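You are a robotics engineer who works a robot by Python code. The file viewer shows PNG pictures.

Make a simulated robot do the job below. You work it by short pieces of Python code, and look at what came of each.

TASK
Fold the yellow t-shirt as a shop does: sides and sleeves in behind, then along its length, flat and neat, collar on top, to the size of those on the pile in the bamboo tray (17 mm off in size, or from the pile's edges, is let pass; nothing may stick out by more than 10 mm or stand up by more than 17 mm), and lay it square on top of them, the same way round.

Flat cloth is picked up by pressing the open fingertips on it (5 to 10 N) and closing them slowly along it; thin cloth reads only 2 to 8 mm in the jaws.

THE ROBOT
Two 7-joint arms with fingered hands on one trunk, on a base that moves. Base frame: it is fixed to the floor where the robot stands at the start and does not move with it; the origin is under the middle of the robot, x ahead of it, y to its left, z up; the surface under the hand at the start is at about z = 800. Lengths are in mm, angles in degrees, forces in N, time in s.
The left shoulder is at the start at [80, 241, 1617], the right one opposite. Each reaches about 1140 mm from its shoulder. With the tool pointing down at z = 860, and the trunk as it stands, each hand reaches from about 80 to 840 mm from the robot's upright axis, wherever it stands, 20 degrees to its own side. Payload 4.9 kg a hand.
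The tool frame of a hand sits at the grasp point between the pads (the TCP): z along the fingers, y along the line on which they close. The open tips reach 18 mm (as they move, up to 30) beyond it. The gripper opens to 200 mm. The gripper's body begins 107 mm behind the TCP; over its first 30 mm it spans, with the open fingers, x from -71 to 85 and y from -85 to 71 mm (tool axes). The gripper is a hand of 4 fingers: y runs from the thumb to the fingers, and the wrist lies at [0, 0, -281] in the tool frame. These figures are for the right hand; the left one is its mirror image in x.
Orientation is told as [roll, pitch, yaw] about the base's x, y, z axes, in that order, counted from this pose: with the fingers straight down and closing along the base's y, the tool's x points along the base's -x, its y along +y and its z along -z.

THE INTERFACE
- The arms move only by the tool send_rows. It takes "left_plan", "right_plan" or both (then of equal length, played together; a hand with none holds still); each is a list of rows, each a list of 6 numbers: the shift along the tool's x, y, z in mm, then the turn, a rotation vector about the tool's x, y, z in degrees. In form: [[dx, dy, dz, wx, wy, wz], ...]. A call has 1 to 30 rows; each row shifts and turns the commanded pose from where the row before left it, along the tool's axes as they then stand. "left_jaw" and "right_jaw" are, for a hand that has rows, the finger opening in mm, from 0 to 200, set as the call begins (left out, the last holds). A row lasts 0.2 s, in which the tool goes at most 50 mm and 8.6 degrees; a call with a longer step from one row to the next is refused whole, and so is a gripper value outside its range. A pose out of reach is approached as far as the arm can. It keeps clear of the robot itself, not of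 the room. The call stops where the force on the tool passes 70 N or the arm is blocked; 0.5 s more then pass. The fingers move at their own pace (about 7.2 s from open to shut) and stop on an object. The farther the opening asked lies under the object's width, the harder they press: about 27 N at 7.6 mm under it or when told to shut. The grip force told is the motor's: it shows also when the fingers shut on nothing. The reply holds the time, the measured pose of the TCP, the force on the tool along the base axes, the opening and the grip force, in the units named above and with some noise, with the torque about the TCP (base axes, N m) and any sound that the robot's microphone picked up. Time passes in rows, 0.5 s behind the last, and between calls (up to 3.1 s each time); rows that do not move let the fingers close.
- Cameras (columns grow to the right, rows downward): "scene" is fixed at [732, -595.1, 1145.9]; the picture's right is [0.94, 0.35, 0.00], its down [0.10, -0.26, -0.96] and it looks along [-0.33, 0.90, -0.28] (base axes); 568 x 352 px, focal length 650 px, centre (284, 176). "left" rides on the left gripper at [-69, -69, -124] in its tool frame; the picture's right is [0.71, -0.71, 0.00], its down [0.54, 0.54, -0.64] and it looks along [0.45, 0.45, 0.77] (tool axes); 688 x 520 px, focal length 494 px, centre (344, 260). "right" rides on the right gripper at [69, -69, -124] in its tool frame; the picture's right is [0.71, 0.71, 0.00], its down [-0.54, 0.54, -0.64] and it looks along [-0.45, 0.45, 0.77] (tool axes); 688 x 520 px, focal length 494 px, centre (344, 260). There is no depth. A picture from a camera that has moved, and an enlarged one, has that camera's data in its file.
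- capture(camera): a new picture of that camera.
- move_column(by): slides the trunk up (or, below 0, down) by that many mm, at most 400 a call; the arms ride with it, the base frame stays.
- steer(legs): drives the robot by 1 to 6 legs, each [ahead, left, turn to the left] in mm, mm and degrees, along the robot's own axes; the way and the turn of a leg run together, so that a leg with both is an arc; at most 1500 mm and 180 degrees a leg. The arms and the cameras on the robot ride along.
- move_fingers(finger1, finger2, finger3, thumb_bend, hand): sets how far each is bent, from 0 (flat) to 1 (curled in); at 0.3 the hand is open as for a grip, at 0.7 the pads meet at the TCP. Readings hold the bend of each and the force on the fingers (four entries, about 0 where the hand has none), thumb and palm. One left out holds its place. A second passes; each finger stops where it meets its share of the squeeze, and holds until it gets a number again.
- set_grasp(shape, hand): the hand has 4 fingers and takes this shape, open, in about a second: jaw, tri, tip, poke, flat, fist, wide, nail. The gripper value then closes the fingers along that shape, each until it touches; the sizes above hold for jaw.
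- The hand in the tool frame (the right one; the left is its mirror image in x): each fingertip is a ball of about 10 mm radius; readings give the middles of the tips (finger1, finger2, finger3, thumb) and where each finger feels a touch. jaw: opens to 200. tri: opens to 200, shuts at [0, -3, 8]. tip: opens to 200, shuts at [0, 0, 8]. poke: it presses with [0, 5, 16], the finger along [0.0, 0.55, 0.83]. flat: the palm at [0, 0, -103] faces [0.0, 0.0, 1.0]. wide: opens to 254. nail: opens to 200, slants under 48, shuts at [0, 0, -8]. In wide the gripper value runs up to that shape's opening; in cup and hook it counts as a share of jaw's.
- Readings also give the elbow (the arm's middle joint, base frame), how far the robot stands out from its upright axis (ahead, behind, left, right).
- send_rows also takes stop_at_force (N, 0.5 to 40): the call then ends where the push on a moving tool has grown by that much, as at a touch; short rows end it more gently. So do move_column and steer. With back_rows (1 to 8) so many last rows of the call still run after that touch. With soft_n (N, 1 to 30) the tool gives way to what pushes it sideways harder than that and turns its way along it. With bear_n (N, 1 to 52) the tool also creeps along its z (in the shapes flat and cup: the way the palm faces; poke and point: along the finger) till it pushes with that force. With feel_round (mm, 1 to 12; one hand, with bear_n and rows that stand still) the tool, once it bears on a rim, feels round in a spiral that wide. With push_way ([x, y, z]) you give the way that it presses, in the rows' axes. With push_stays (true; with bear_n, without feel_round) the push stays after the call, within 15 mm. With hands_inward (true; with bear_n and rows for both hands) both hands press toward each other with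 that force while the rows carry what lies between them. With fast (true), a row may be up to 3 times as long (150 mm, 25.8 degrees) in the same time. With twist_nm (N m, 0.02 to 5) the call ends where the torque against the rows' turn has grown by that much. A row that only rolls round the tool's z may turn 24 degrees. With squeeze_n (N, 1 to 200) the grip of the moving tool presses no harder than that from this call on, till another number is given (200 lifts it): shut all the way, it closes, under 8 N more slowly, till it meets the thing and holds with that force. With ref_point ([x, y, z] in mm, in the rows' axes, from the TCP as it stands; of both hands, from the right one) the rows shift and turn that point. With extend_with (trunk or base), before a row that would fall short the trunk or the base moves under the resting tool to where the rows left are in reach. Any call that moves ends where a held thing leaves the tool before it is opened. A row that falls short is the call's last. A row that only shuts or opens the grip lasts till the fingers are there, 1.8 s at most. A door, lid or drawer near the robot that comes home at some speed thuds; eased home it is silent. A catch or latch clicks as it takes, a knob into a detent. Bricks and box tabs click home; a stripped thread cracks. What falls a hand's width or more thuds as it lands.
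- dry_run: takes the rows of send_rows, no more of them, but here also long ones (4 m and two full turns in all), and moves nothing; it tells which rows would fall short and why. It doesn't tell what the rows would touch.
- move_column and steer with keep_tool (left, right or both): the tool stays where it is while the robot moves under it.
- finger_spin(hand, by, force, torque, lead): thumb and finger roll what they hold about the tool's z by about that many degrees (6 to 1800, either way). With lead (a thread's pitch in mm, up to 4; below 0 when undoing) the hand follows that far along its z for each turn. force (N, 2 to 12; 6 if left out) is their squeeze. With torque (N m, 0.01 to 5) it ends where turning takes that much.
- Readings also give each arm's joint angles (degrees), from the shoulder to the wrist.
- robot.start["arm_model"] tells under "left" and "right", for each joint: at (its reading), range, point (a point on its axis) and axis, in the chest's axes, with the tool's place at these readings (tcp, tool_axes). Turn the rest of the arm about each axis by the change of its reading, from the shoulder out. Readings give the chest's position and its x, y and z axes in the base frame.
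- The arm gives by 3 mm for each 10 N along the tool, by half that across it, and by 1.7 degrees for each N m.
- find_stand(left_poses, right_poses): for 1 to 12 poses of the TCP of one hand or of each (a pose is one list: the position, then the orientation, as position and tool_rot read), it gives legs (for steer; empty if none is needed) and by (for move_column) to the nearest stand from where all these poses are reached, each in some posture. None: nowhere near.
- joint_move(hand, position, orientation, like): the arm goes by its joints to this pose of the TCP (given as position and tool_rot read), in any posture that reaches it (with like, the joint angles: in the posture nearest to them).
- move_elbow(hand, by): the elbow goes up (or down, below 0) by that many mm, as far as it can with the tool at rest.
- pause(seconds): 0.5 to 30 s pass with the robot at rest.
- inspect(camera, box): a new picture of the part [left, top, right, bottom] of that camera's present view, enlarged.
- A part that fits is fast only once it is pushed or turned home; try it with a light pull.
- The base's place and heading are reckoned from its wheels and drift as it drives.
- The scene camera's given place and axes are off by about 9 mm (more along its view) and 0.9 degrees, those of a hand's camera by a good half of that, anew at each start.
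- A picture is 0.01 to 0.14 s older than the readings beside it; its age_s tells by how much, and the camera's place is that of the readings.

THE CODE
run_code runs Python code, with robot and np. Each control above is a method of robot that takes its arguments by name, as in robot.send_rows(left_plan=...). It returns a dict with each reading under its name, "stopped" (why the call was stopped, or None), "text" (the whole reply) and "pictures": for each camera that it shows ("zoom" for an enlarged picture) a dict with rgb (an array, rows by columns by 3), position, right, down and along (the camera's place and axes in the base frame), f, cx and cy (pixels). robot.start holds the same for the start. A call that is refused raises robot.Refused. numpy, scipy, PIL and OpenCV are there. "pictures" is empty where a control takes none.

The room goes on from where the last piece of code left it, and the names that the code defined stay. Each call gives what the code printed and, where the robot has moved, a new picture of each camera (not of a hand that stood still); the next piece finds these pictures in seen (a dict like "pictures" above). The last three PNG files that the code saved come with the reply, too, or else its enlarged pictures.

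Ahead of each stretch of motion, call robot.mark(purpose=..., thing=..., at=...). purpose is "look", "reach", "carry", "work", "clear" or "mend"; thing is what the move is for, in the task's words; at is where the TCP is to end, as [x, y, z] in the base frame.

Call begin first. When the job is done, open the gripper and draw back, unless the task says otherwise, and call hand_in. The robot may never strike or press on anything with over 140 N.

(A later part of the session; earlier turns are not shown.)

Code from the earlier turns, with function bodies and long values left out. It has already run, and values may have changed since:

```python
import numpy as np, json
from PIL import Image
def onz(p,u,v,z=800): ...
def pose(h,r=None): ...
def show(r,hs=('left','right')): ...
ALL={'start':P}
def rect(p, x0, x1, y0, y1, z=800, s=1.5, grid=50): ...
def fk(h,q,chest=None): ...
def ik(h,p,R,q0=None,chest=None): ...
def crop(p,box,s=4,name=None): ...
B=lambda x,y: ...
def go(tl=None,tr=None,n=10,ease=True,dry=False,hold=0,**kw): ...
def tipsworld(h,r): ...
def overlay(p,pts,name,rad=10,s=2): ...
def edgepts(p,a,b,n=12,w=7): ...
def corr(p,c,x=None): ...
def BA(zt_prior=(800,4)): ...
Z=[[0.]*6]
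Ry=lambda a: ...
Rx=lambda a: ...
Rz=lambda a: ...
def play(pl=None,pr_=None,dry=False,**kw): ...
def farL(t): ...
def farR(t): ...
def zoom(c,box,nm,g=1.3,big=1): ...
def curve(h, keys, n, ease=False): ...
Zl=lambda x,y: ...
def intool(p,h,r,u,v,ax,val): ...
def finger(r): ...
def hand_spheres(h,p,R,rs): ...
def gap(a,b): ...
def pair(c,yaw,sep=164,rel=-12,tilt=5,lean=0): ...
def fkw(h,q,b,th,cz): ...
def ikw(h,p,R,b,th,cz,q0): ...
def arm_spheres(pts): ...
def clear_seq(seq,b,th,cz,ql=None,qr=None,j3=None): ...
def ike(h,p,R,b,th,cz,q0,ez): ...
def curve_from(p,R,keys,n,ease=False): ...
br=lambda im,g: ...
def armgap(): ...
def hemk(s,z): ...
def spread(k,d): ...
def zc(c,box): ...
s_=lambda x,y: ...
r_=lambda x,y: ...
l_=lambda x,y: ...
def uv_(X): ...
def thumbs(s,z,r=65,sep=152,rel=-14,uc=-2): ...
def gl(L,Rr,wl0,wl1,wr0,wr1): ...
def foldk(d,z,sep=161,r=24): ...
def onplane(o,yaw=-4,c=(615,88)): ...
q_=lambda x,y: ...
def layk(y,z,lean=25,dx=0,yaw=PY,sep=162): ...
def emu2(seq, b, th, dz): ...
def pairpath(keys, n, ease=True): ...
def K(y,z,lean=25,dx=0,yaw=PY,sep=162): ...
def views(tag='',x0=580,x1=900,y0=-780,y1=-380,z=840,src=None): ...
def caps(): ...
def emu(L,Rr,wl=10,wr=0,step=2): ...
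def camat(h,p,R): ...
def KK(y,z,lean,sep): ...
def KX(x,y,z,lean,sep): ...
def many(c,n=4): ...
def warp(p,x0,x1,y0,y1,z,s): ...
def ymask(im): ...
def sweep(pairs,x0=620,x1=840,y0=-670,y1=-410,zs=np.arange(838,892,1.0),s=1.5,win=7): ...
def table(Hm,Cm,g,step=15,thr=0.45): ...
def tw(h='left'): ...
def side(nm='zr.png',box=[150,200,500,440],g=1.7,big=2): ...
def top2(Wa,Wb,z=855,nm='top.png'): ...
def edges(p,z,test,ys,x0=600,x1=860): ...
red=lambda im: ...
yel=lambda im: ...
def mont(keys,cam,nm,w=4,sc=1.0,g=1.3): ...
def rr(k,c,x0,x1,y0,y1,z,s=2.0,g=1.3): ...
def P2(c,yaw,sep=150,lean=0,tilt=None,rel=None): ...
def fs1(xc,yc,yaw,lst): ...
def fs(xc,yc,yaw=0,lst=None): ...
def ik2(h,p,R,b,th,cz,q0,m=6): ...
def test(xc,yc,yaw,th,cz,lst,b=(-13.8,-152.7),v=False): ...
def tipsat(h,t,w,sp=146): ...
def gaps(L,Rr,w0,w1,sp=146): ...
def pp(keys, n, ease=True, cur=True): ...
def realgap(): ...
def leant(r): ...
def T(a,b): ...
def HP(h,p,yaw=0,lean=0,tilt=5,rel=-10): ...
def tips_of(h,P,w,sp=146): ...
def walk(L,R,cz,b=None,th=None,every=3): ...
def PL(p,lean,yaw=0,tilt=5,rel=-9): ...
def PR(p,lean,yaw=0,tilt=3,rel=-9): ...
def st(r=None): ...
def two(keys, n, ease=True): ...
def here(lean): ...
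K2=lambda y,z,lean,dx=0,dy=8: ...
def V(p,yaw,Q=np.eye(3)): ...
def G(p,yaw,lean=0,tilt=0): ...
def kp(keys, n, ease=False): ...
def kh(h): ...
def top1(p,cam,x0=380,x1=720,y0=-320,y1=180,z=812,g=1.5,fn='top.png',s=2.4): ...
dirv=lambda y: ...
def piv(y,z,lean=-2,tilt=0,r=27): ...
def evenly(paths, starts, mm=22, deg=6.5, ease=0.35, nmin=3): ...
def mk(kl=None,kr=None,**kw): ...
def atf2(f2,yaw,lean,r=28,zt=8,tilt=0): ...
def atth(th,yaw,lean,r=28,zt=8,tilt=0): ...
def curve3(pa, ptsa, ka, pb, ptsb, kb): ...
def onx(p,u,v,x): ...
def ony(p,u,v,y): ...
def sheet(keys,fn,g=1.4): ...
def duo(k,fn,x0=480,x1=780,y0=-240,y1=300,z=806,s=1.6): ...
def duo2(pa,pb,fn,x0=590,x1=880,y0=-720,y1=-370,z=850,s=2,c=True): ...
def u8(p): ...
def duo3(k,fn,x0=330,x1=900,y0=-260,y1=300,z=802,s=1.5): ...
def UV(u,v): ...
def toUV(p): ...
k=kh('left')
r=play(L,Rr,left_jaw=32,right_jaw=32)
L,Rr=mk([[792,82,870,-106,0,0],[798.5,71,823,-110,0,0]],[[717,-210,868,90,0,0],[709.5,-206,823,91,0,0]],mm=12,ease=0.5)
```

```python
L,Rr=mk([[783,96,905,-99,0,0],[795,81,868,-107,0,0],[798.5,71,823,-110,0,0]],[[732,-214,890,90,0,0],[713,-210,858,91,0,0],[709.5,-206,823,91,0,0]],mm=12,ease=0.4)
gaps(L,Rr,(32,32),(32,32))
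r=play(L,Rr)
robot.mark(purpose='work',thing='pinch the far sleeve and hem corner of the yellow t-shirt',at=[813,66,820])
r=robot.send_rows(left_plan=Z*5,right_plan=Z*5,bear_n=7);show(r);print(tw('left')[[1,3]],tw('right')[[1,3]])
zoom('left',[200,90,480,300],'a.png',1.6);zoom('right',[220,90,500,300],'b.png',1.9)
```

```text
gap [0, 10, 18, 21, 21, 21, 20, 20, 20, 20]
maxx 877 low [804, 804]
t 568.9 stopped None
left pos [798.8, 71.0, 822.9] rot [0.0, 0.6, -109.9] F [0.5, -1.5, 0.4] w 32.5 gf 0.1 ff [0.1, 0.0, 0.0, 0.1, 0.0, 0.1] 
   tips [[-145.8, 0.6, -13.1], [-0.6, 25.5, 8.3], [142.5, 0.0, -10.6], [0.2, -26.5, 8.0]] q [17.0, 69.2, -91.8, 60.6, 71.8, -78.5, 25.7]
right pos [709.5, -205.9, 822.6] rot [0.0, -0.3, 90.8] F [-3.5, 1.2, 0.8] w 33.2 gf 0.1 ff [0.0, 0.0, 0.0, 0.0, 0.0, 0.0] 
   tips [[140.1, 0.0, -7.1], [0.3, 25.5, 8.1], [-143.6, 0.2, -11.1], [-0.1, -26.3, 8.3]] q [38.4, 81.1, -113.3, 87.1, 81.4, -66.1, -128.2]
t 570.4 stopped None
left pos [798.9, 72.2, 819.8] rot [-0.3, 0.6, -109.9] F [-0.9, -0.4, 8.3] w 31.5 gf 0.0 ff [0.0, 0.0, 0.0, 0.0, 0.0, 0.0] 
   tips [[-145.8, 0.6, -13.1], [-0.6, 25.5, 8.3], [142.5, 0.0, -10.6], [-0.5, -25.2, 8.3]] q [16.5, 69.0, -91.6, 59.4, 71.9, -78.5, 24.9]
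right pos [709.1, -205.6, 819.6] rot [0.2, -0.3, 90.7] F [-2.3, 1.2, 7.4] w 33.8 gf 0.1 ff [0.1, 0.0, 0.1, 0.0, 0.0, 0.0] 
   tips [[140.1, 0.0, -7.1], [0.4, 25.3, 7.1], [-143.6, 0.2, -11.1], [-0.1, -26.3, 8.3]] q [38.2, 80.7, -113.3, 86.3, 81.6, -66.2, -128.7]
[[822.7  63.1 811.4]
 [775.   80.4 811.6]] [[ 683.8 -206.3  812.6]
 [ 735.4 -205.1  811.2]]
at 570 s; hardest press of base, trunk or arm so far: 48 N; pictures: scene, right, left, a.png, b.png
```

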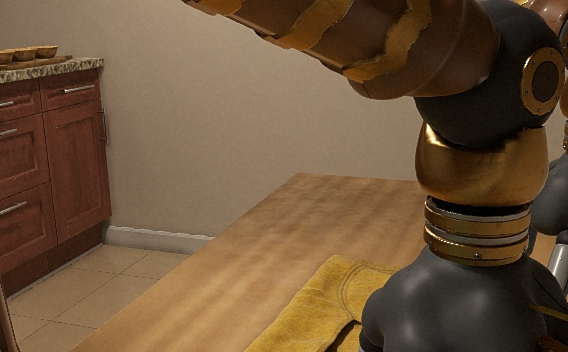

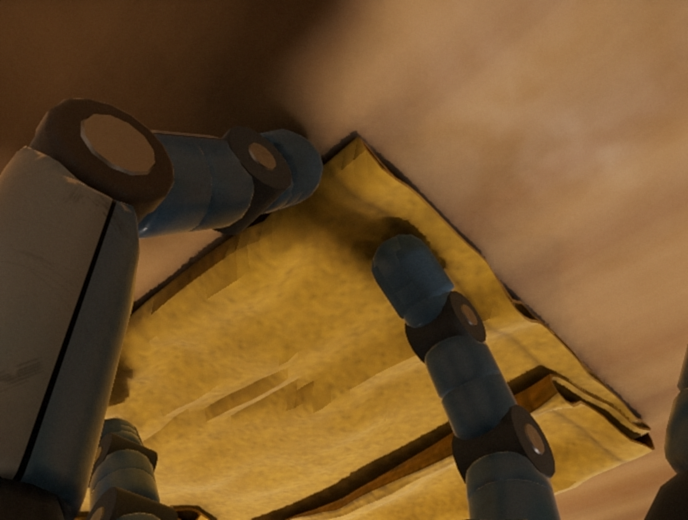

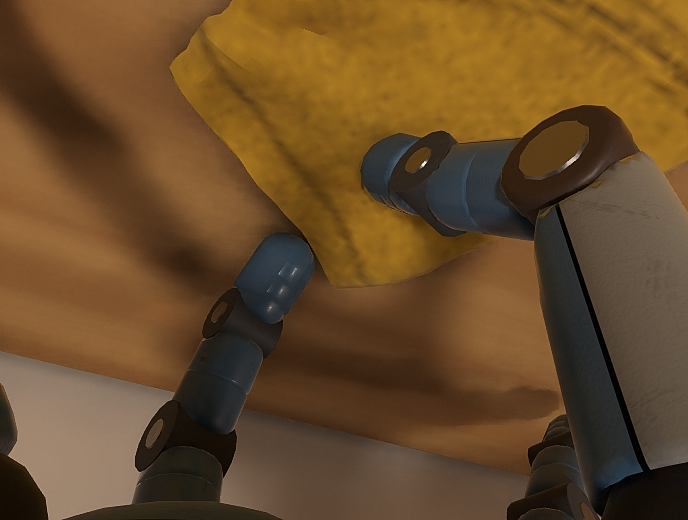

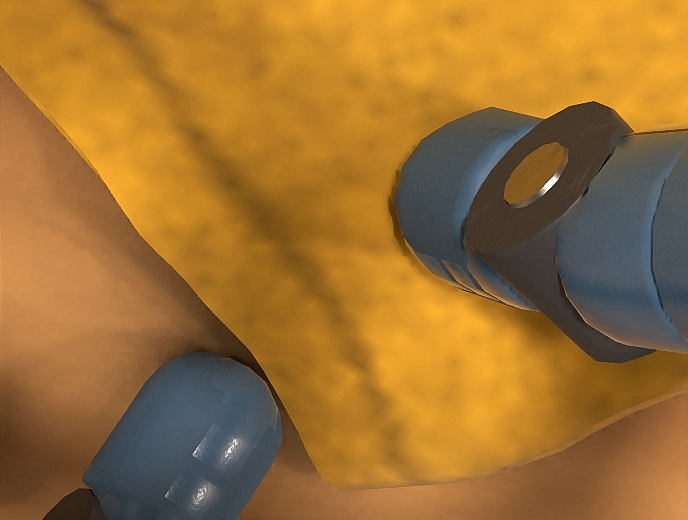

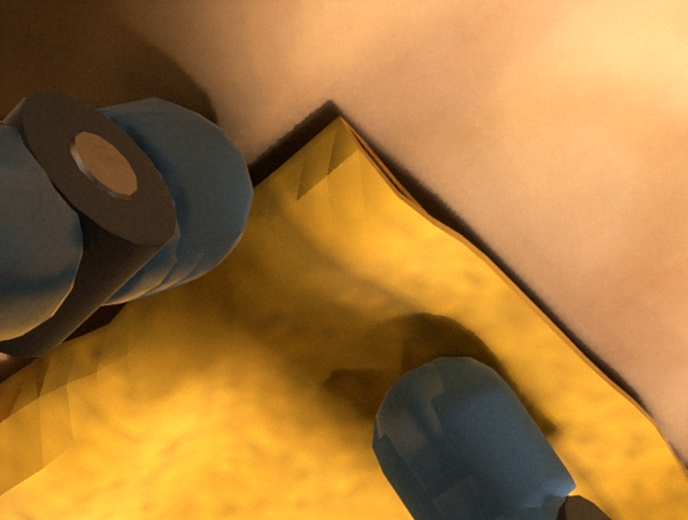

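```python
r=robot.send_rows(left_plan=[[0,2.4,0,0,0,0]]*6+Z*3,right_plan=[[0,-2.6,0,0,0,0]]*6+Z*3,left_jaw=0,right_jaw=0,bear_n=7,squeeze_n=18);show(r);print(tw('left')[[1,3]],tw('right')[[1,3]])
kl=kh('left');kr=kh('right')
robot.mark(purpose='work',thing='fold the far side and sleeve of the yellow t-shirt in',at=[560,80,838])
L,Rr=mk([[kl[0]+1,kl[1]+1,833,-109,0,0]],[[kr[0],kr[1]-2,833,90,0,0]],mm=5,ease=0.3)
r=play(L,Rr)
P=caps();ALL['w9']=P
zoom('left',[130,20,480,300],'a.png',1.6);zoom('right',[220,90,500,300],'b.png',1.9)
qb=top1(P['right'],'right',440,820,-260,240,804,1.4,'tr.png',2)
```

```text
t 572.7 stopped None
left pos [812.2, 66.9, 820.8] rot [0.0, 0.6, -110.0] F [-1.6, -0.5, 4.9] w 0.0 gf 17.7 ff [0.1, 3.1, 0.0, 0.1, 0.1, 0.0] 
   tips [[-129.5, 0.1, -1.4], [-0.2, 10.6, 8.4], [127.2, -0.5, 1.0], [0.3, -9.2, 7.8]] q [14.4, 69.2, -90.6, 55.7, 72.1, -78.0, 23.2]
right pos [724.8, -205.0, 819.1] rot [-0.1, -0.6, 91.2] F [-2.6, 0.4, 3.8] w 0.0 gf 18.0 ff [0.0, 0.1, 0.0, 0.0, 0.0, 0.0] 
   tips [[131.3, 1.1, -1.3], [-0.3, 9.0, 7.2], [-133.0, 0.0, -3.3], [0.2, -3.5, 6.6]] q [37.2, 80.2, -112.4, 83.6, 82.1, -66.2, -131.0]
[[822.1  63.2 812.4]
 [803.7  70.4 813. ]] [[ 715.8 -204.8  811.9]
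 [ 728.3 -205.1  812.5]]
t 574.0 stopped None
left pos [813.2, 67.4, 830.5] rot [0.0, -0.2, -108.6] F [0.9, -0.8, 0.0] w 0.0 gf 18.0 ff [0.0, 0.0, 0.0, 0.0, 0.0, 0.0] 
   tips [[-114.7, 0.3, 6.0], [0.5, 11.0, 9.9], [117.6, 0.2, 5.3], [0.3, -9.2, 7.8]] q [15.2, 69.5, -89.8, 56.9, 72.4, -78.8, 24.4]
right pos [725.2, -207.7, 832.2] rot [-0.2, 0.0, 89.9] F [-1.9, 0.4, 0.4] w 0.0 gf 17.8 ff [0.1, 0.1, 0.1, 0.0, 0.0, 0.0] 
   tips [[120.9, 0.5, 3.7], [0.4, 10.4, 7.7], [-119.5, -0.8, 4.6], [-0.4, -4.1, 7.2]] q [37.6, 81.2, -111.8, 84.9, 82.1, -67.4, -129.0]
at 574 s; hardest press of base, trunk or arm so far: 48 N; pictures: scene, right, left, a.png, b.png, tr.png
```

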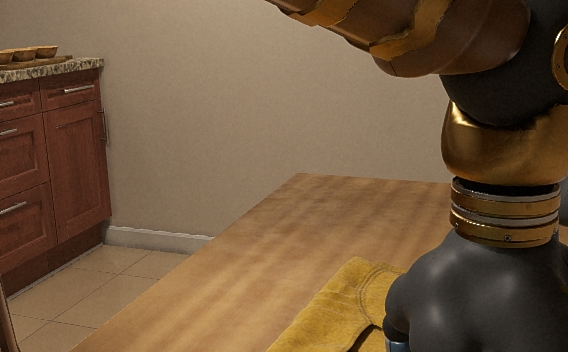

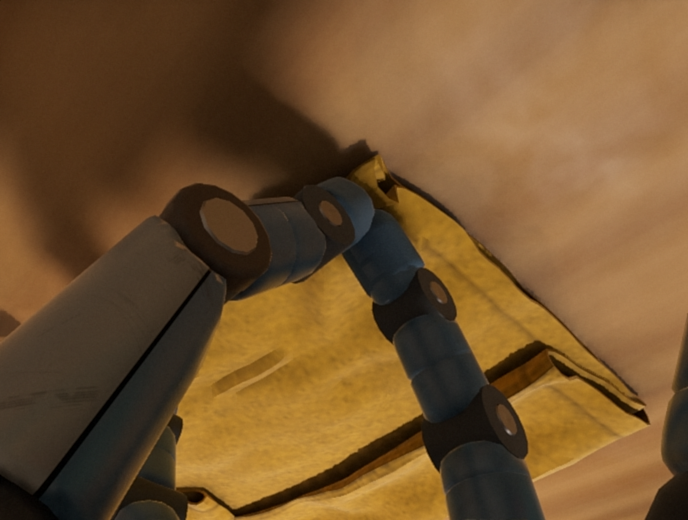

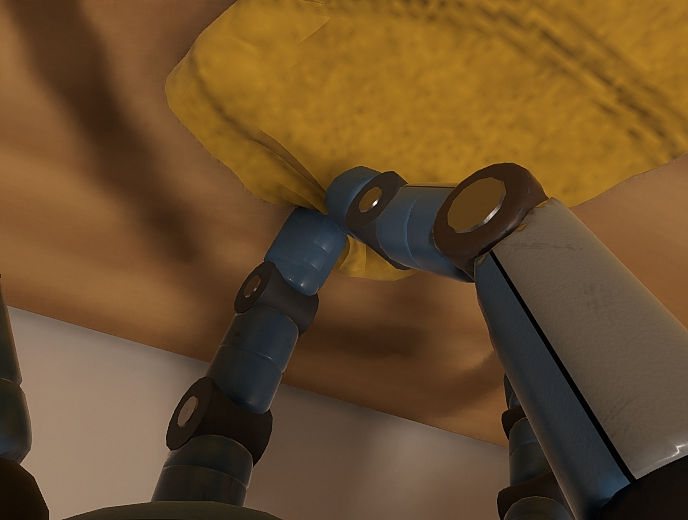

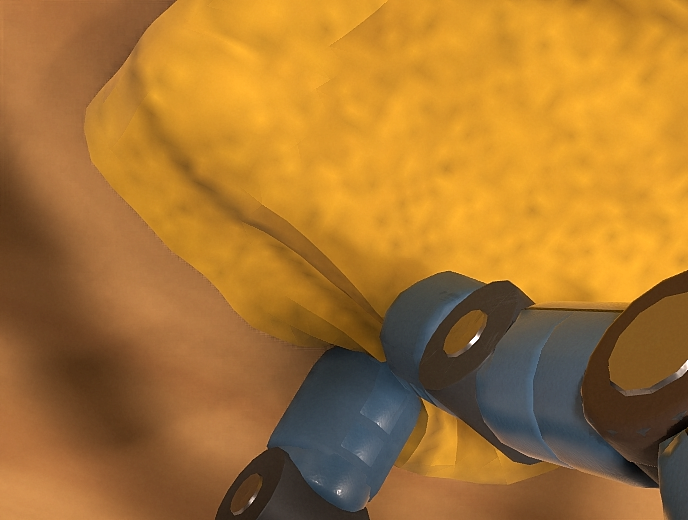

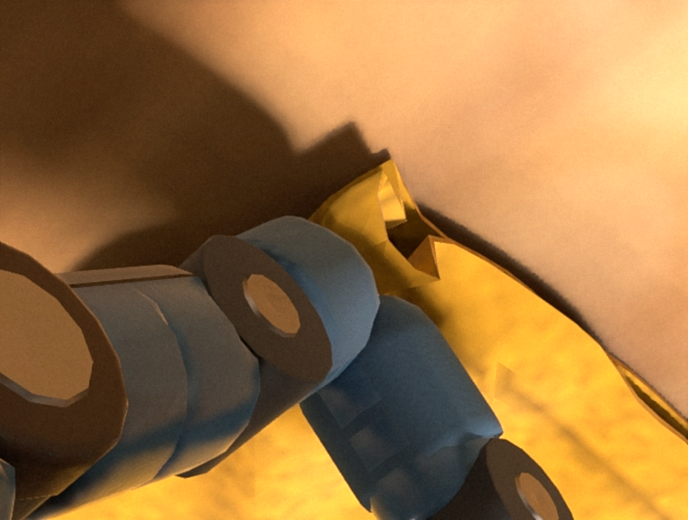

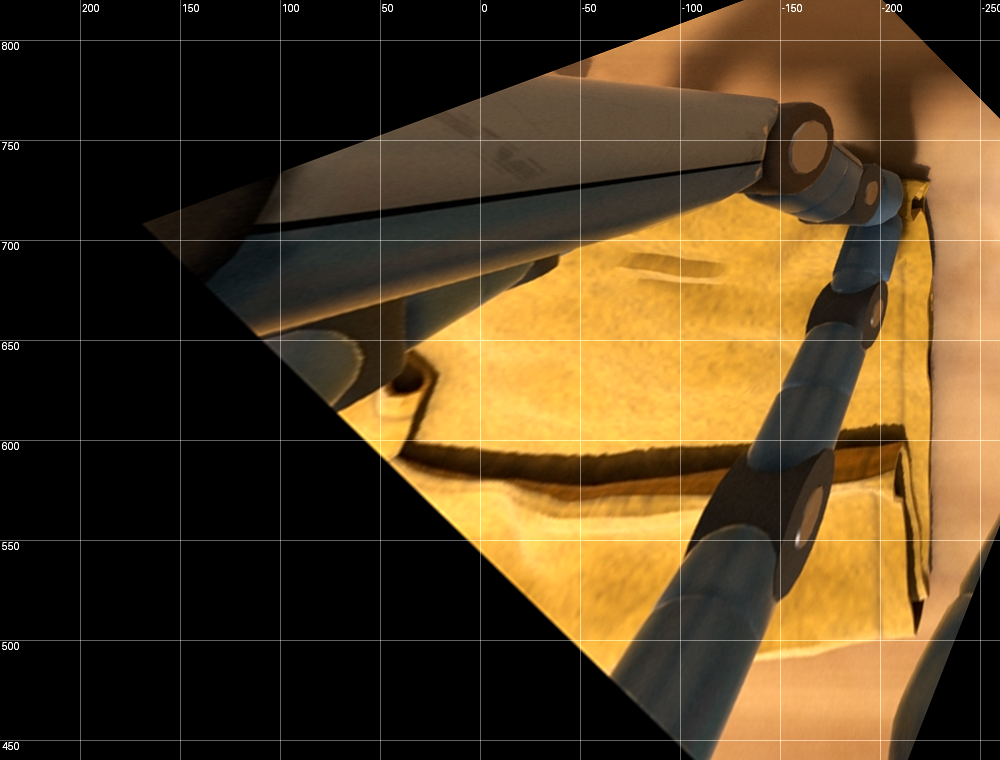

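```python
L,Rr=mk([[808,68,853,-108,0,0]],[[720,-208,847,90,0,0]],mm=7,ease=0.3)
r=play(L,Rr)
P=caps();ALL['w10']=P
zoom('left',[130,20,480,300],'a.png',1.6);zoom('right',[220,90,500,300],'b.png',1.9)
```

```text
t 576.0 stopped None
left pos [808.2, 68.0, 853.6] rot [0.0, -0.1, -108.1] F [0.6, -1.3, -0.1] w 0.0 gf 18.0 ff [0.0, 0.0, 0.1, 0.0, 0.0, 0.1] 
   tips [[-114.7, 0.3, 6.0], [0.5, 11.0, 9.9], [116.1, 0.4, 5.7], [0.3, -9.2, 7.8]] q [16.8, 70.4, -89.1, 60.7, 72.2, -81.0, 26.7]
right pos [719.6, -207.4, 846.5] rot [0.3, 0.2, 90.0] F [-3.0, 0.5, -0.2] w 2.7 gf 0.1 ff [0.0, 0.1, 0.1, 0.1, 0.0, 0.0] 
   tips [[127.8, -0.4, -0.6], [0.5, 11.7, 6.9], [-128.3, 0.4, 0.6], [0.0, -6.9, 7.0]] q [38.2, 82.1, -111.1, 86.6, 82.7, -68.8, -128.5]
at 576 s; hardest press of base, trunk or arm so far: 48 N; pictures: scene, right, left, a.png, b.png
```

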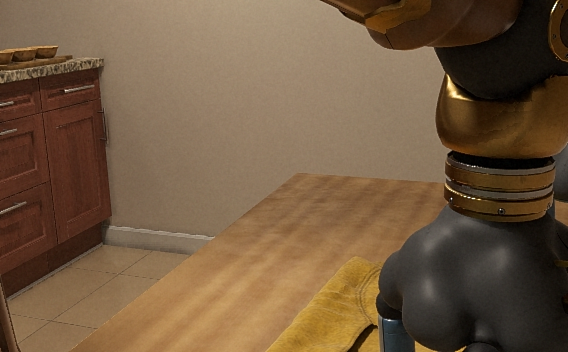

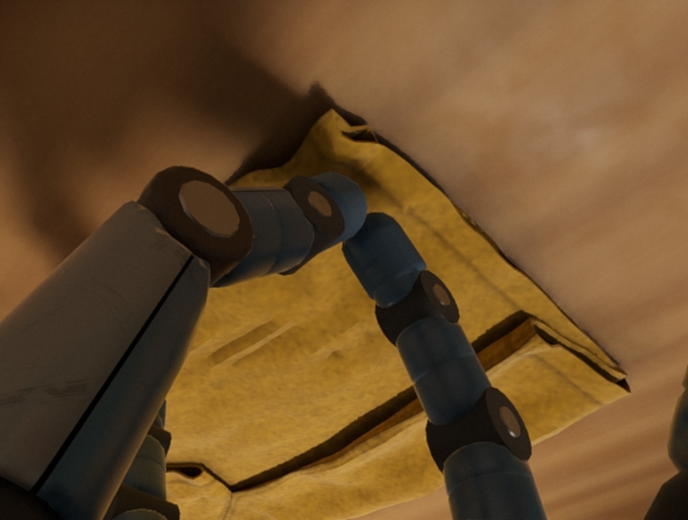

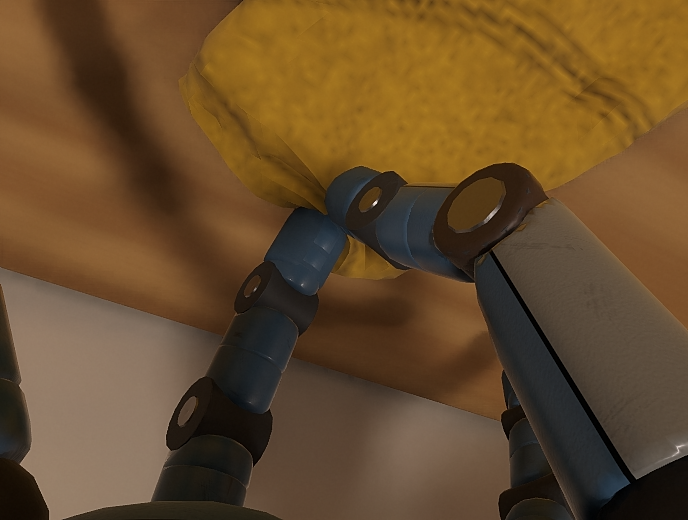

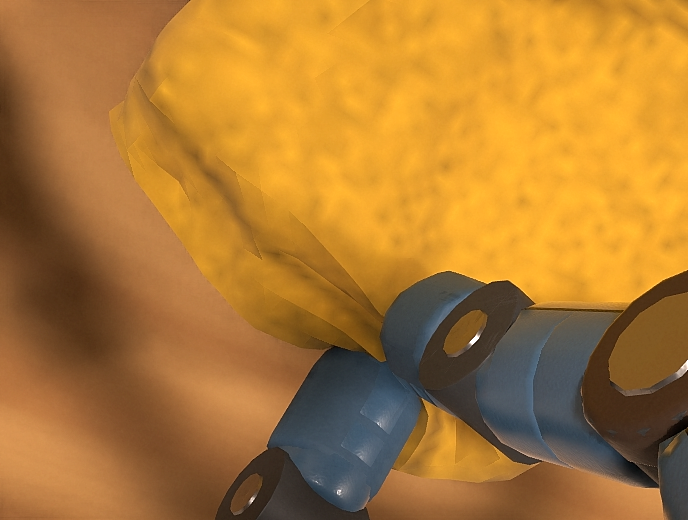

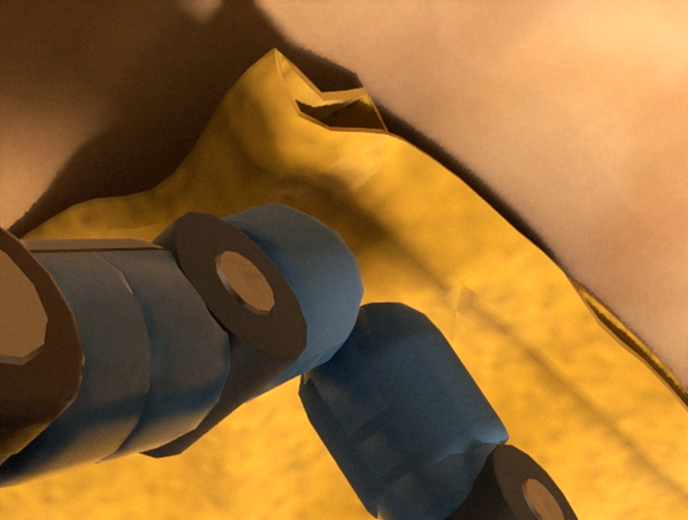

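```python
robot.mark(purpose='mend',thing='far hem corner of the yellow t-shirt',at=[722,-200,822])
_,Rr=mk(None,[[722,-206,846,90,0,0]],mm=5,nmin=7)
r=play(None,Rr,right_jaw=38)
P=caps();ALL['w11']=P
z=zoom('right',[220,60,500,270],'b.png',2.2,big=1.6)
br(rect(corr(z,'right'),660,780,-245,-125,z=804,s=7,grid=20),2.2).save('tr.png')
```

```text
t 578.2 stopped None
left pos [808.2, 68.1, 853.6] rot [0.0, -0.1, -108.1] F [0.5, -1.2, -0.1] w 0.0 gf 18.0 ff [0.0, 0.0, 0.1, 0.1, 0.0, 0.0] 
   tips [[-114.7, 0.3, 6.0], [0.5, 11.0, 9.9], [116.1, 0.4, 5.7], [0.3, -9.2, 7.8]] q [16.8, 70.4, -89.1, 60.7, 72.2, -81.0, 26.7]
right pos [722.3, -205.3, 846.0] rot [-0.1, -0.1, 90.0] F [-2.6, -0.5, 1.5] w 37.0 gf 0.0 ff [0.1, 0.1, 0.0, 0.0, 0.1, 0.1] 
   tips [[145.9, -0.4, -13.3], [1.0, 29.6, 7.4], [-146.0, -0.1, -12.9], [-0.5, -29.0, 7.9]] q [38.1, 82.0, -111.0, 86.4, 82.5, -68.5, -128.4]
at 578 s; hardest press of base, trunk or arm so far: 48 N; pictures: scene, right, b.png, tr.png
```

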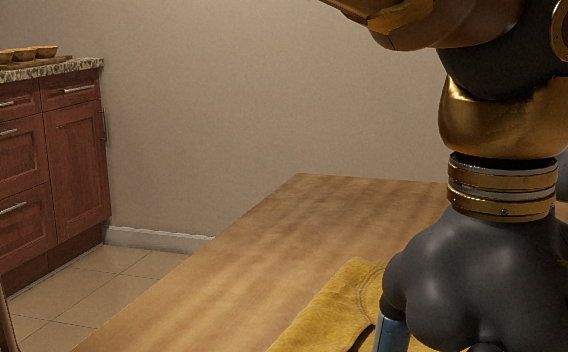

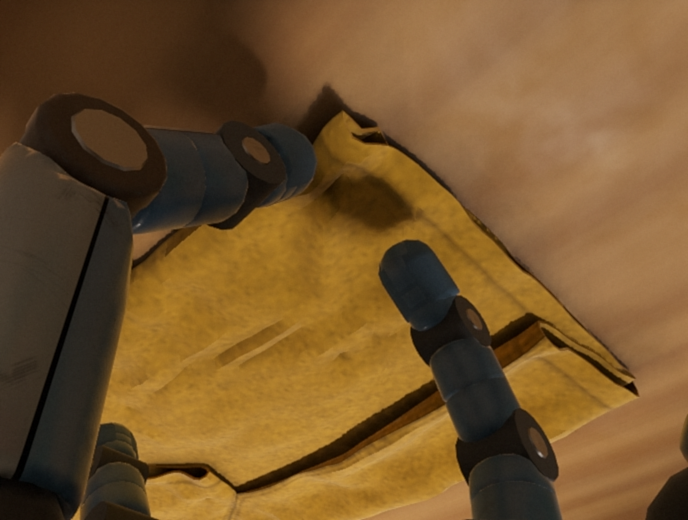

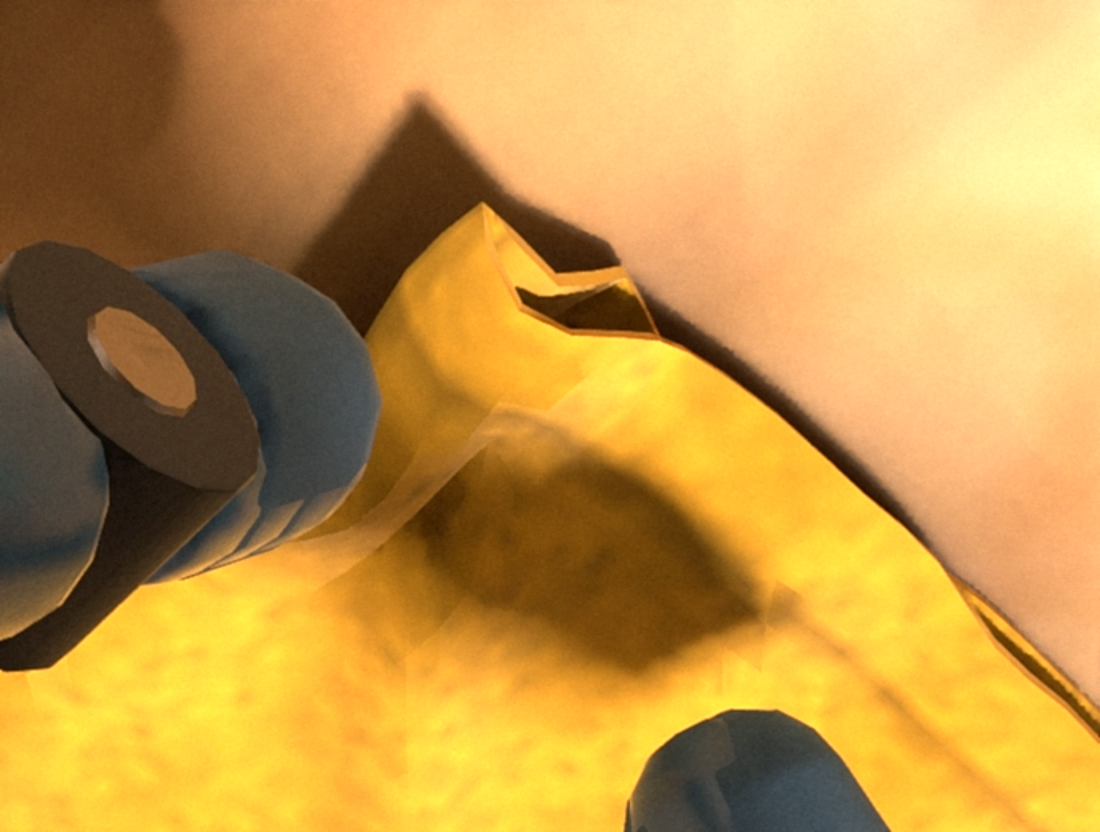

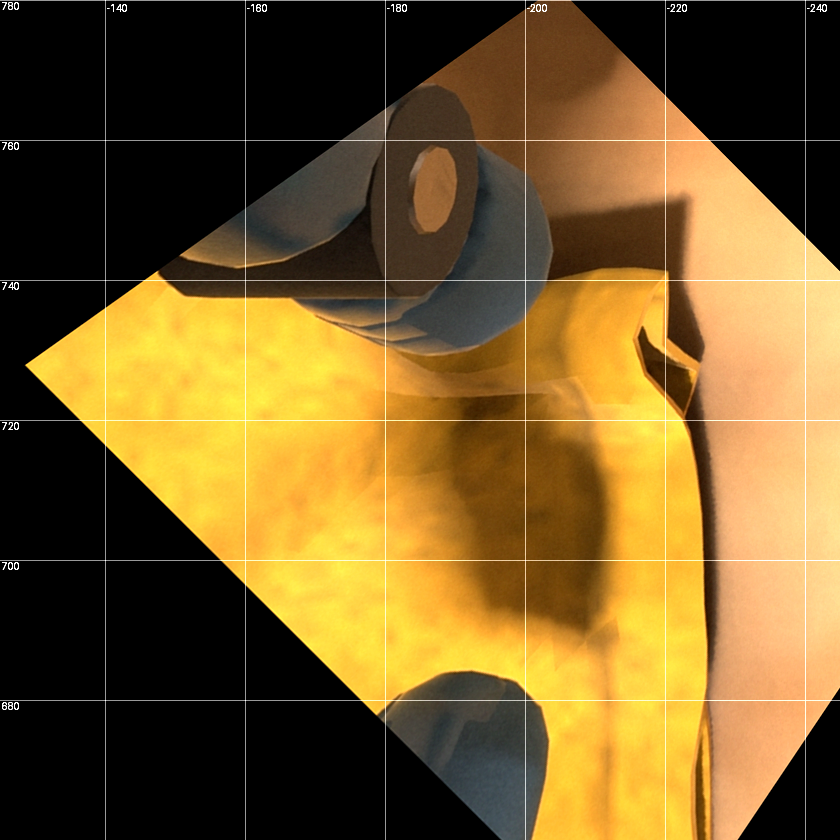

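```python
_,Rr=mk(None,[[727,-208,836,90,0,0],[727,-209,822,90,-1,0]],mm=8,ease=0.3)
r=play(None,Rr,right_jaw=41)
r=robot.send_rows(right_plan=Z*4,bear_n=6);show(r,('right',));print(tw('right')[[1,3]])
r=robot.send_rows(right_plan=[[0,2.0,0,0,0,0]]*7+Z*3,right_jaw=0,bear_n=6,squeeze_n=18);show(r,('right',));print(tw('right')[[1,3]])
k=kh('right')
_,Rr=mk(None,[[k[0]-2,k[1],840,90,0,0]],mm=6,ease=0.3)
r=play(None,Rr)
P=caps();ALL['w12']=P
z=zoom('right',[220,60,500,270],'b.png',2.2,big=1.4)
qb=top1(P['right'],'right',440,820,-260,240,804,1.4,'tr.png',2)
```

```text
t 579.5 stopped None
left pos [808.2, 68.1, 853.7] rot [0.0, -0.1, -108.1] F [0.5, -1.6, 0.2] w 0.0 gf 18.1 ff [0.0, 0.0, 0.0, 0.0, 0.1, 0.1] 
   tips [[-114.7, 0.3, 6.0], [0.5, 11.0, 9.9], [116.1, 0.4, 5.7], [0.3, -9.2, 7.8]] q [16.9, 70.5, -89.1, 60.9, 72.3, -81.1, 26.8]
right pos [727.1, -209.4, 822.4] rot [1.0, 0.1, 90.0] F [-2.3, -0.5, 1.2] w 39.5 gf 0.1 ff [0.1, 0.1, 0.1, 0.0, 0.0, 0.0] 
   tips [[145.9, -0.4, -13.3], [0.5, 29.9, 8.1], [-146.0, -0.1, -12.9], [0.7, -31.2, 7.9]] q [36.7, 80.7, -112.2, 82.6, 83.4, -67.5, -130.8]
t 580.6 stopped None
right pos [727.1, -208.9, 819.6] rot [0.9, 0.1, 90.0] F [-1.2, -1.0, 4.7] w 42.0 gf 0.1 ff [0.1, 0.1, 0.0, 0.1, 2.7, 0.0] 
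   tips [[145.9, -0.4, -13.3], [0.5, 29.9, 8.1], [-146.0, -0.1, -12.9], [0.2, -30.0, 8.3]] q [36.6, 80.4, -112.3, 82.4, 83.1, -67.4, -130.8]
[[ 697.1 -209.4  812. ]
 [ 757.  -209.1  810.8]]
t 583.1 stopped None
right pos [713.4, -209.3, 821.1] rot [0.9, 0.1, 90.0] F [-2.6, -1.4, 5.0] w 0.0 gf 18.1 ff [0.0, 0.0, 0.0, 0.0, 0.9, 0.0] 
   tips [[132.9, 0.0, -2.5], [-0.1, 12.2, 9.2], [-131.8, 0.2, -2.8], [0.3, -6.9, 10.0]] q [38.0, 80.6, -112.5, 85.3, 82.2, -67.5, -129.1]
[[ 701.1 -209.2  812.1]
 [ 720.1 -209.6  811. ]]
t 584.4 stopped None
left pos [808.3, 68.1, 853.6] rot [0.0, -0.1, -108.1] F [0.5, -1.7, 0.3] w 0.0 gf 18.2 ff [0.2, 0.0, 0.0, 0.1, 0.0, 0.0] 
   tips [[-114.7, 0.3, 6.0], [0.5, 11.0, 9.9], [116.1, 0.4, 5.7], [0.3, -9.2, 7.8]] q [16.9, 70.5, -89.1, 60.8, 72.3, -81.1, 26.8]
right pos [711.0, -209.3, 838.4] rot [-0.1, 0.1, 90.0] F [-1.6, 0.7, -0.6] w 0.0 gf 18.3 ff [0.0, 0.0, 0.0, 0.1, 0.1, 0.0] 
   tips [[116.4, 0.2, 6.4], [-0.1, 12.2, 9.2], [-115.6, 0.0, 7.6], [0.3, -6.9, 10.0]] q [39.1, 81.8, -111.8, 88.2, 81.4, -68.0, -127.3]
at 584 s; hardest press of base, trunk or arm so far: 48 N; pictures: scene, right, b.png, tr.png
```

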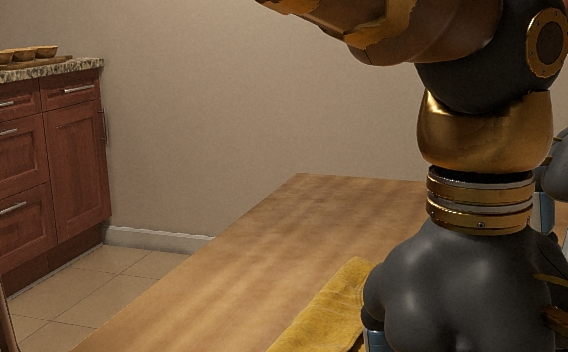

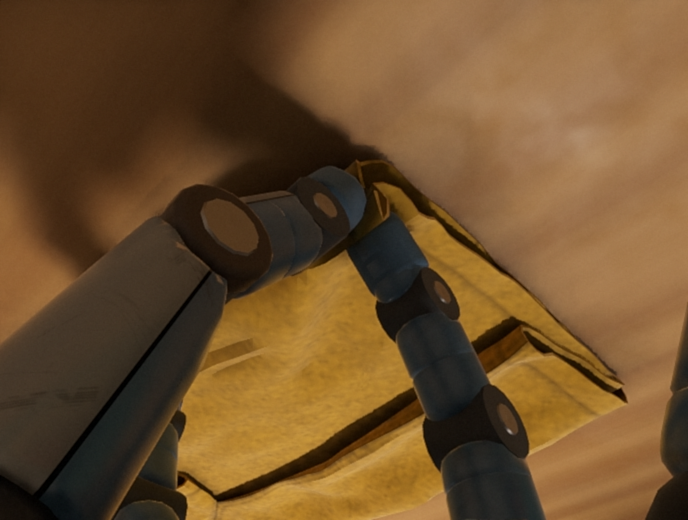

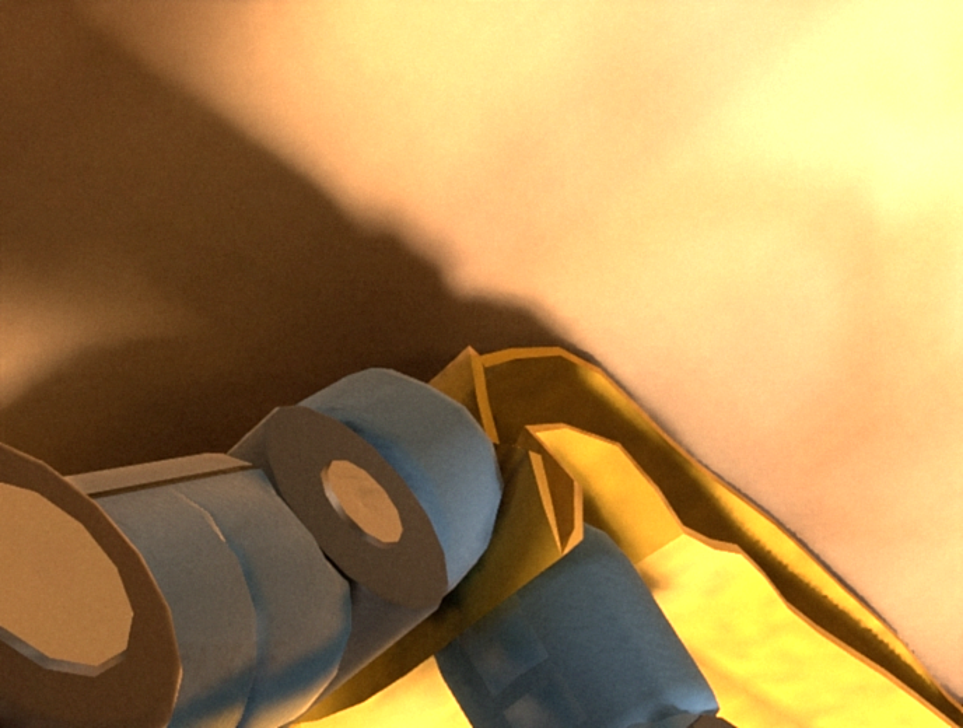

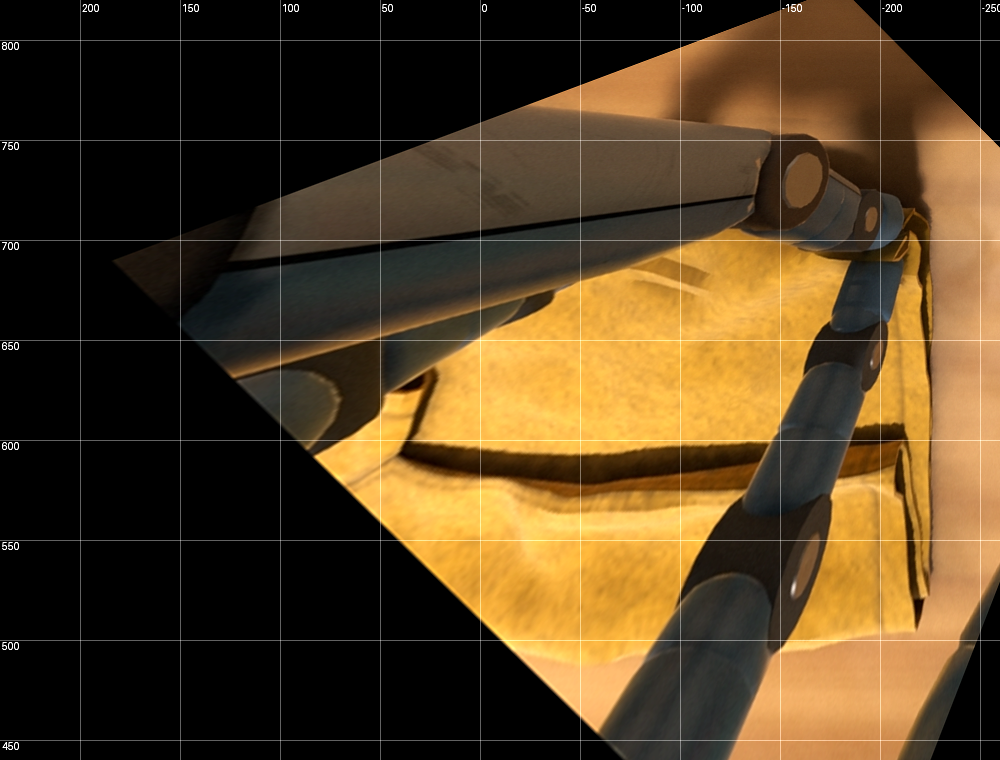

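```python
robot.mark(purpose='work',thing='fold the far side and sleeve of the yellow t-shirt in',at=[594,83,846])
KL=[[772,75,886,-103,-5,0],[704,80,903,-93,-13,0],[640,83,882,-83,-22,0],[596,84,847,-77,-28,0]]
KR=[[704,-210,843,90,4,0],[692,-210,846,89,11,0],[679,-210,842,88,19,0],[668,-210,833,87,24,0]]
L,Rr=mk(KL,KR,mm=14,ease=0.4);print(len(L))
walk(L,Rr,1362,every=5);gaps(L,Rr,(0,0),(0,0),sp=120);print([round(np.linalg.norm(a[0]-b[0])) for a,b in zip(L,Rr)])
r=play(L,Rr)
if r:
    st();P=caps();ALL['w13']=P
    qa=top1(P['left'],'left',460,800,-60,280,808,1.3,'tl.png',2.4);qb=top1(P['right'],'right',460,800,-260,240,808,1.5,'tr.png',2)
    s_b=robot.inspect(camera='scene',box=[250,200,568,352])['pictures']['zoom'];br(Image.fromarray(s_b['rgb']),1.5).resize((1136,704),Image.BICUBIC).save('a.png')
```

```text
18
0 l e0 elb[485, 331, 1214] q[17, 70, -89, 61, 72, -81, 28] r e0 elb[440, -483, 1281] q[39, 81, -112, 87, 81, -68, -128] 211
5 l e0 elb[457, 409, 1207] q[29, 70, -91, 85, 64, -82, 48] r e0 elb[427, -504, 1287] q[42, 82, -113, 95, 74, -64, -121] 201
10 l e0 elb[417, 457, 1174] q[37, 66, -97, 107, 48, -86, 74] r e0 elb[407, -528, 1282] q[46, 82, -116, 104, 59, -62, -109] 193
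15 l e0 elb[387, 462, 1130] q[40, 60, -106, 117, 30, -92, 91] r e0 elb[388, -542, 1262] q[49, 79, -118, 110, 45, -63, -99] 197
17 l e0 elb[380, 459, 1119] q[41, 59, -109, 118, 26, -93, 95] r e0 elb[384, -544, 1256] q[50, 79, -119, 111, 42, -63, -97] 202
gap [52, 51, 49, 48, 46, 44, 43, 43, 42, 42, 41, 41, 42, 43, 45, 47, 49, 51]
maxx 871 low [824, 811]
[295, 296, 296, 296, 296, 296, 295, 296, 296, 296, 297, 297, 298, 299, 300, 301, 302, 303]
t 588.5 stopped None
left pos [595.6, 84.1, 847.4] rot [28.1, 0.0, -77.3] F [0.9, -2.7, -1.2] w 0.0 gf 17.9 ff [0.0, 0.1, 0.0, 0.0, 0.0, 0.0] 
   tips [[-114.7, 0.3, 6.0], [-1.2, 10.1, 9.6], [116.1, 0.4, 5.7], [-0.2, -8.3, 7.9]] q [40.5, 59.8, -109.5, 119.1, 26.4, -92.6, 95.9]
right pos [667.0, -209.5, 833.7] rot [-23.7, 0.1, 87.2] F [-1.4, 2.5, -1.5] w 0.0 gf 18.0 ff [0.0, 0.1, 0.0, 0.0, 0.1, 0.0] 
   tips [[116.4, 0.2, 6.4], [-0.1, 10.5, 9.3], [-115.6, 0.0, 7.6], [0.3, -6.9, 10.0]] q [49.2, 80.1, -119.3, 112.4, 42.3, -63.0, -95.9]
elbows [383.0, 462.0, 1124.0] [387.0, -544.0, 1264.0] chest [-2.5, 1.5, 1360.9] base [-8.4, 2.2, 0.3] []
at 589 s; hardest press of base, trunk or arm so far: 48 N; pictures: scene, right, left, tl.png, tr.png, a.png
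```

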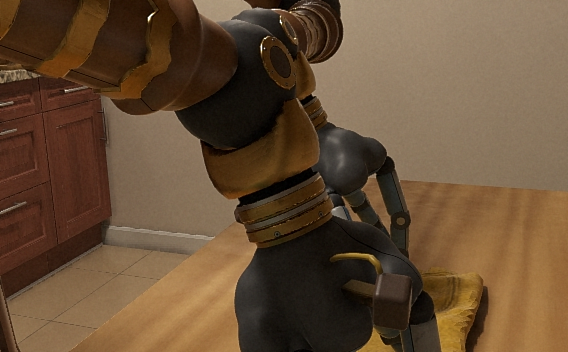

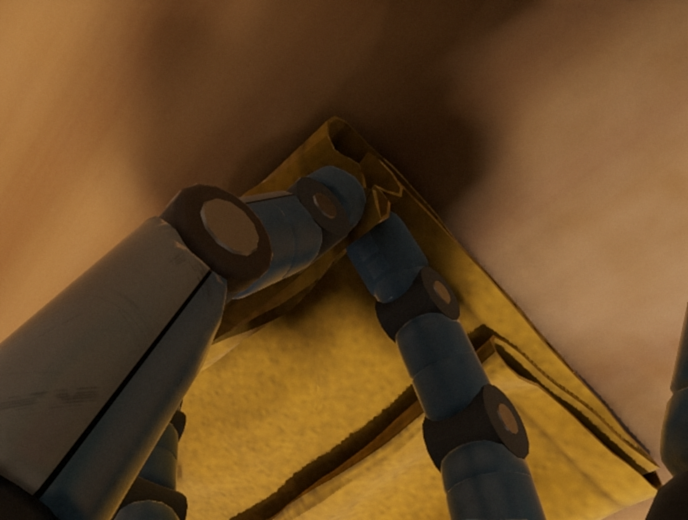

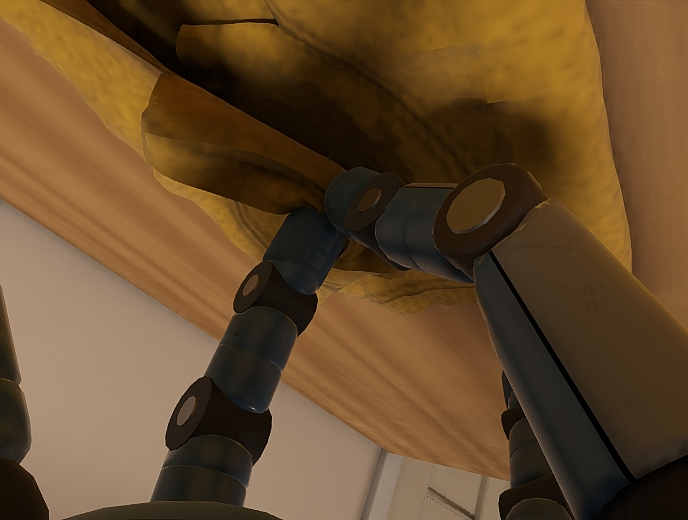

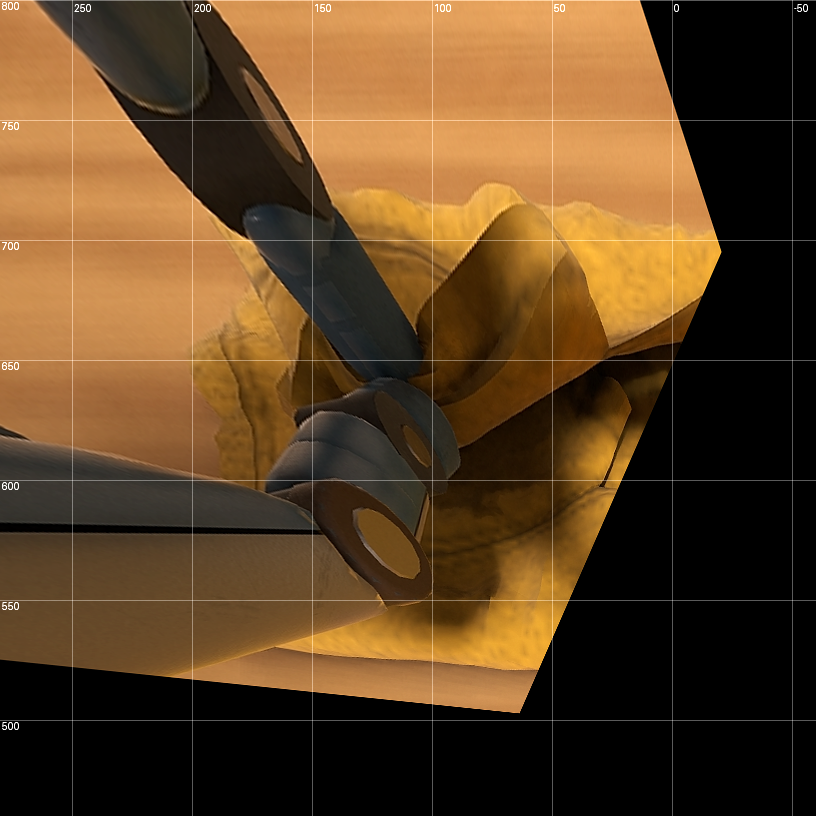

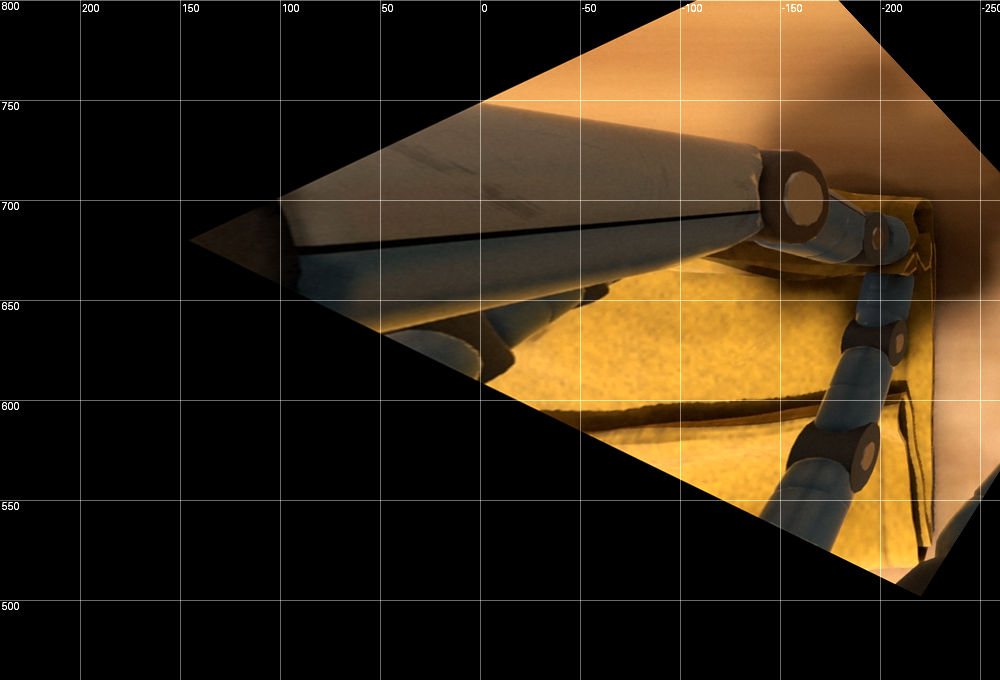

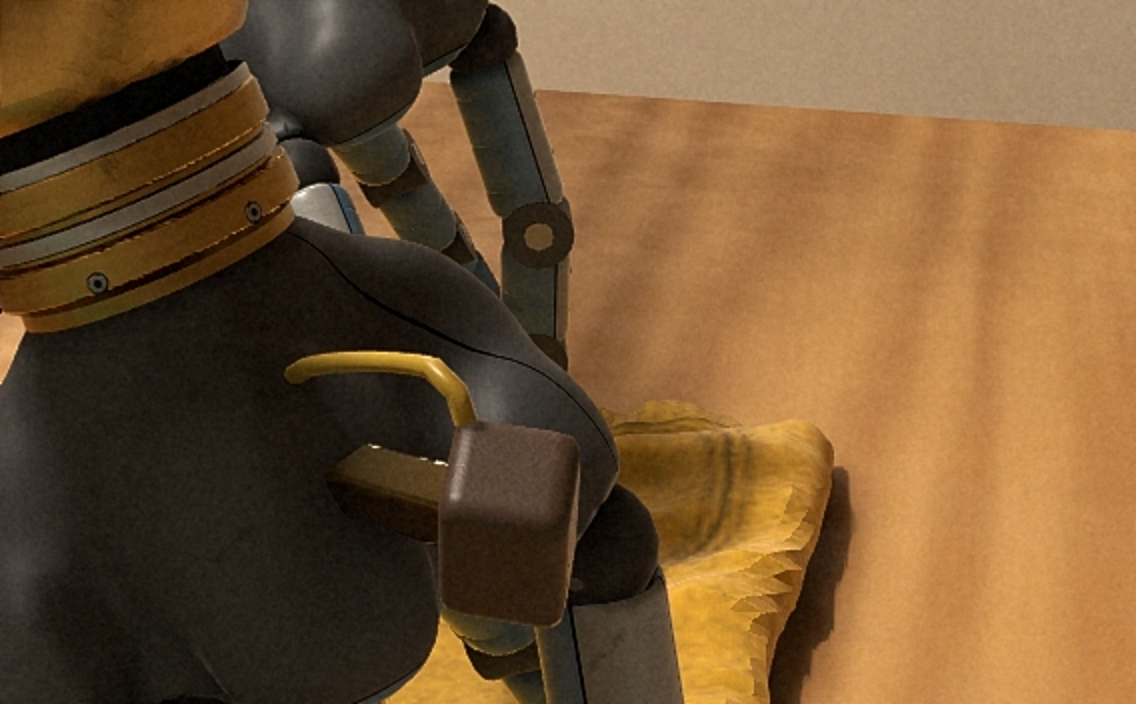

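```python
sB=corr(s_b,'scene');k_=s_b['rgb'].shape[1]/1136
for uv in [(832,455),(828,500),(815,550),(795,610),(772,660),(768,700),(800,422),(665,402)]:
    print(uv,onz(sB,uv[0]*k_,uv[1]*k_,808)[:2].round().tolist())
br(rect(sB,600,760,-20,260,z=808,s=3.5,grid=20),1.6).save('ts.png')
```

```text
(832, 455) [704.0, 175.0]
(828, 500) [705.0, 139.0]
(815, 550) [704.0, 101.0]
(795, 610) [701.0, 59.0]
(772, 660) [697.0, 27.0]
(768, 700) [698.0, 5.0]
(800, 422) [692.0, 200.0]
(665, 402) [645.0, 203.0]
at 589 s; hardest press of base, trunk or arm so far: 48 N; pictures: ts.png
```

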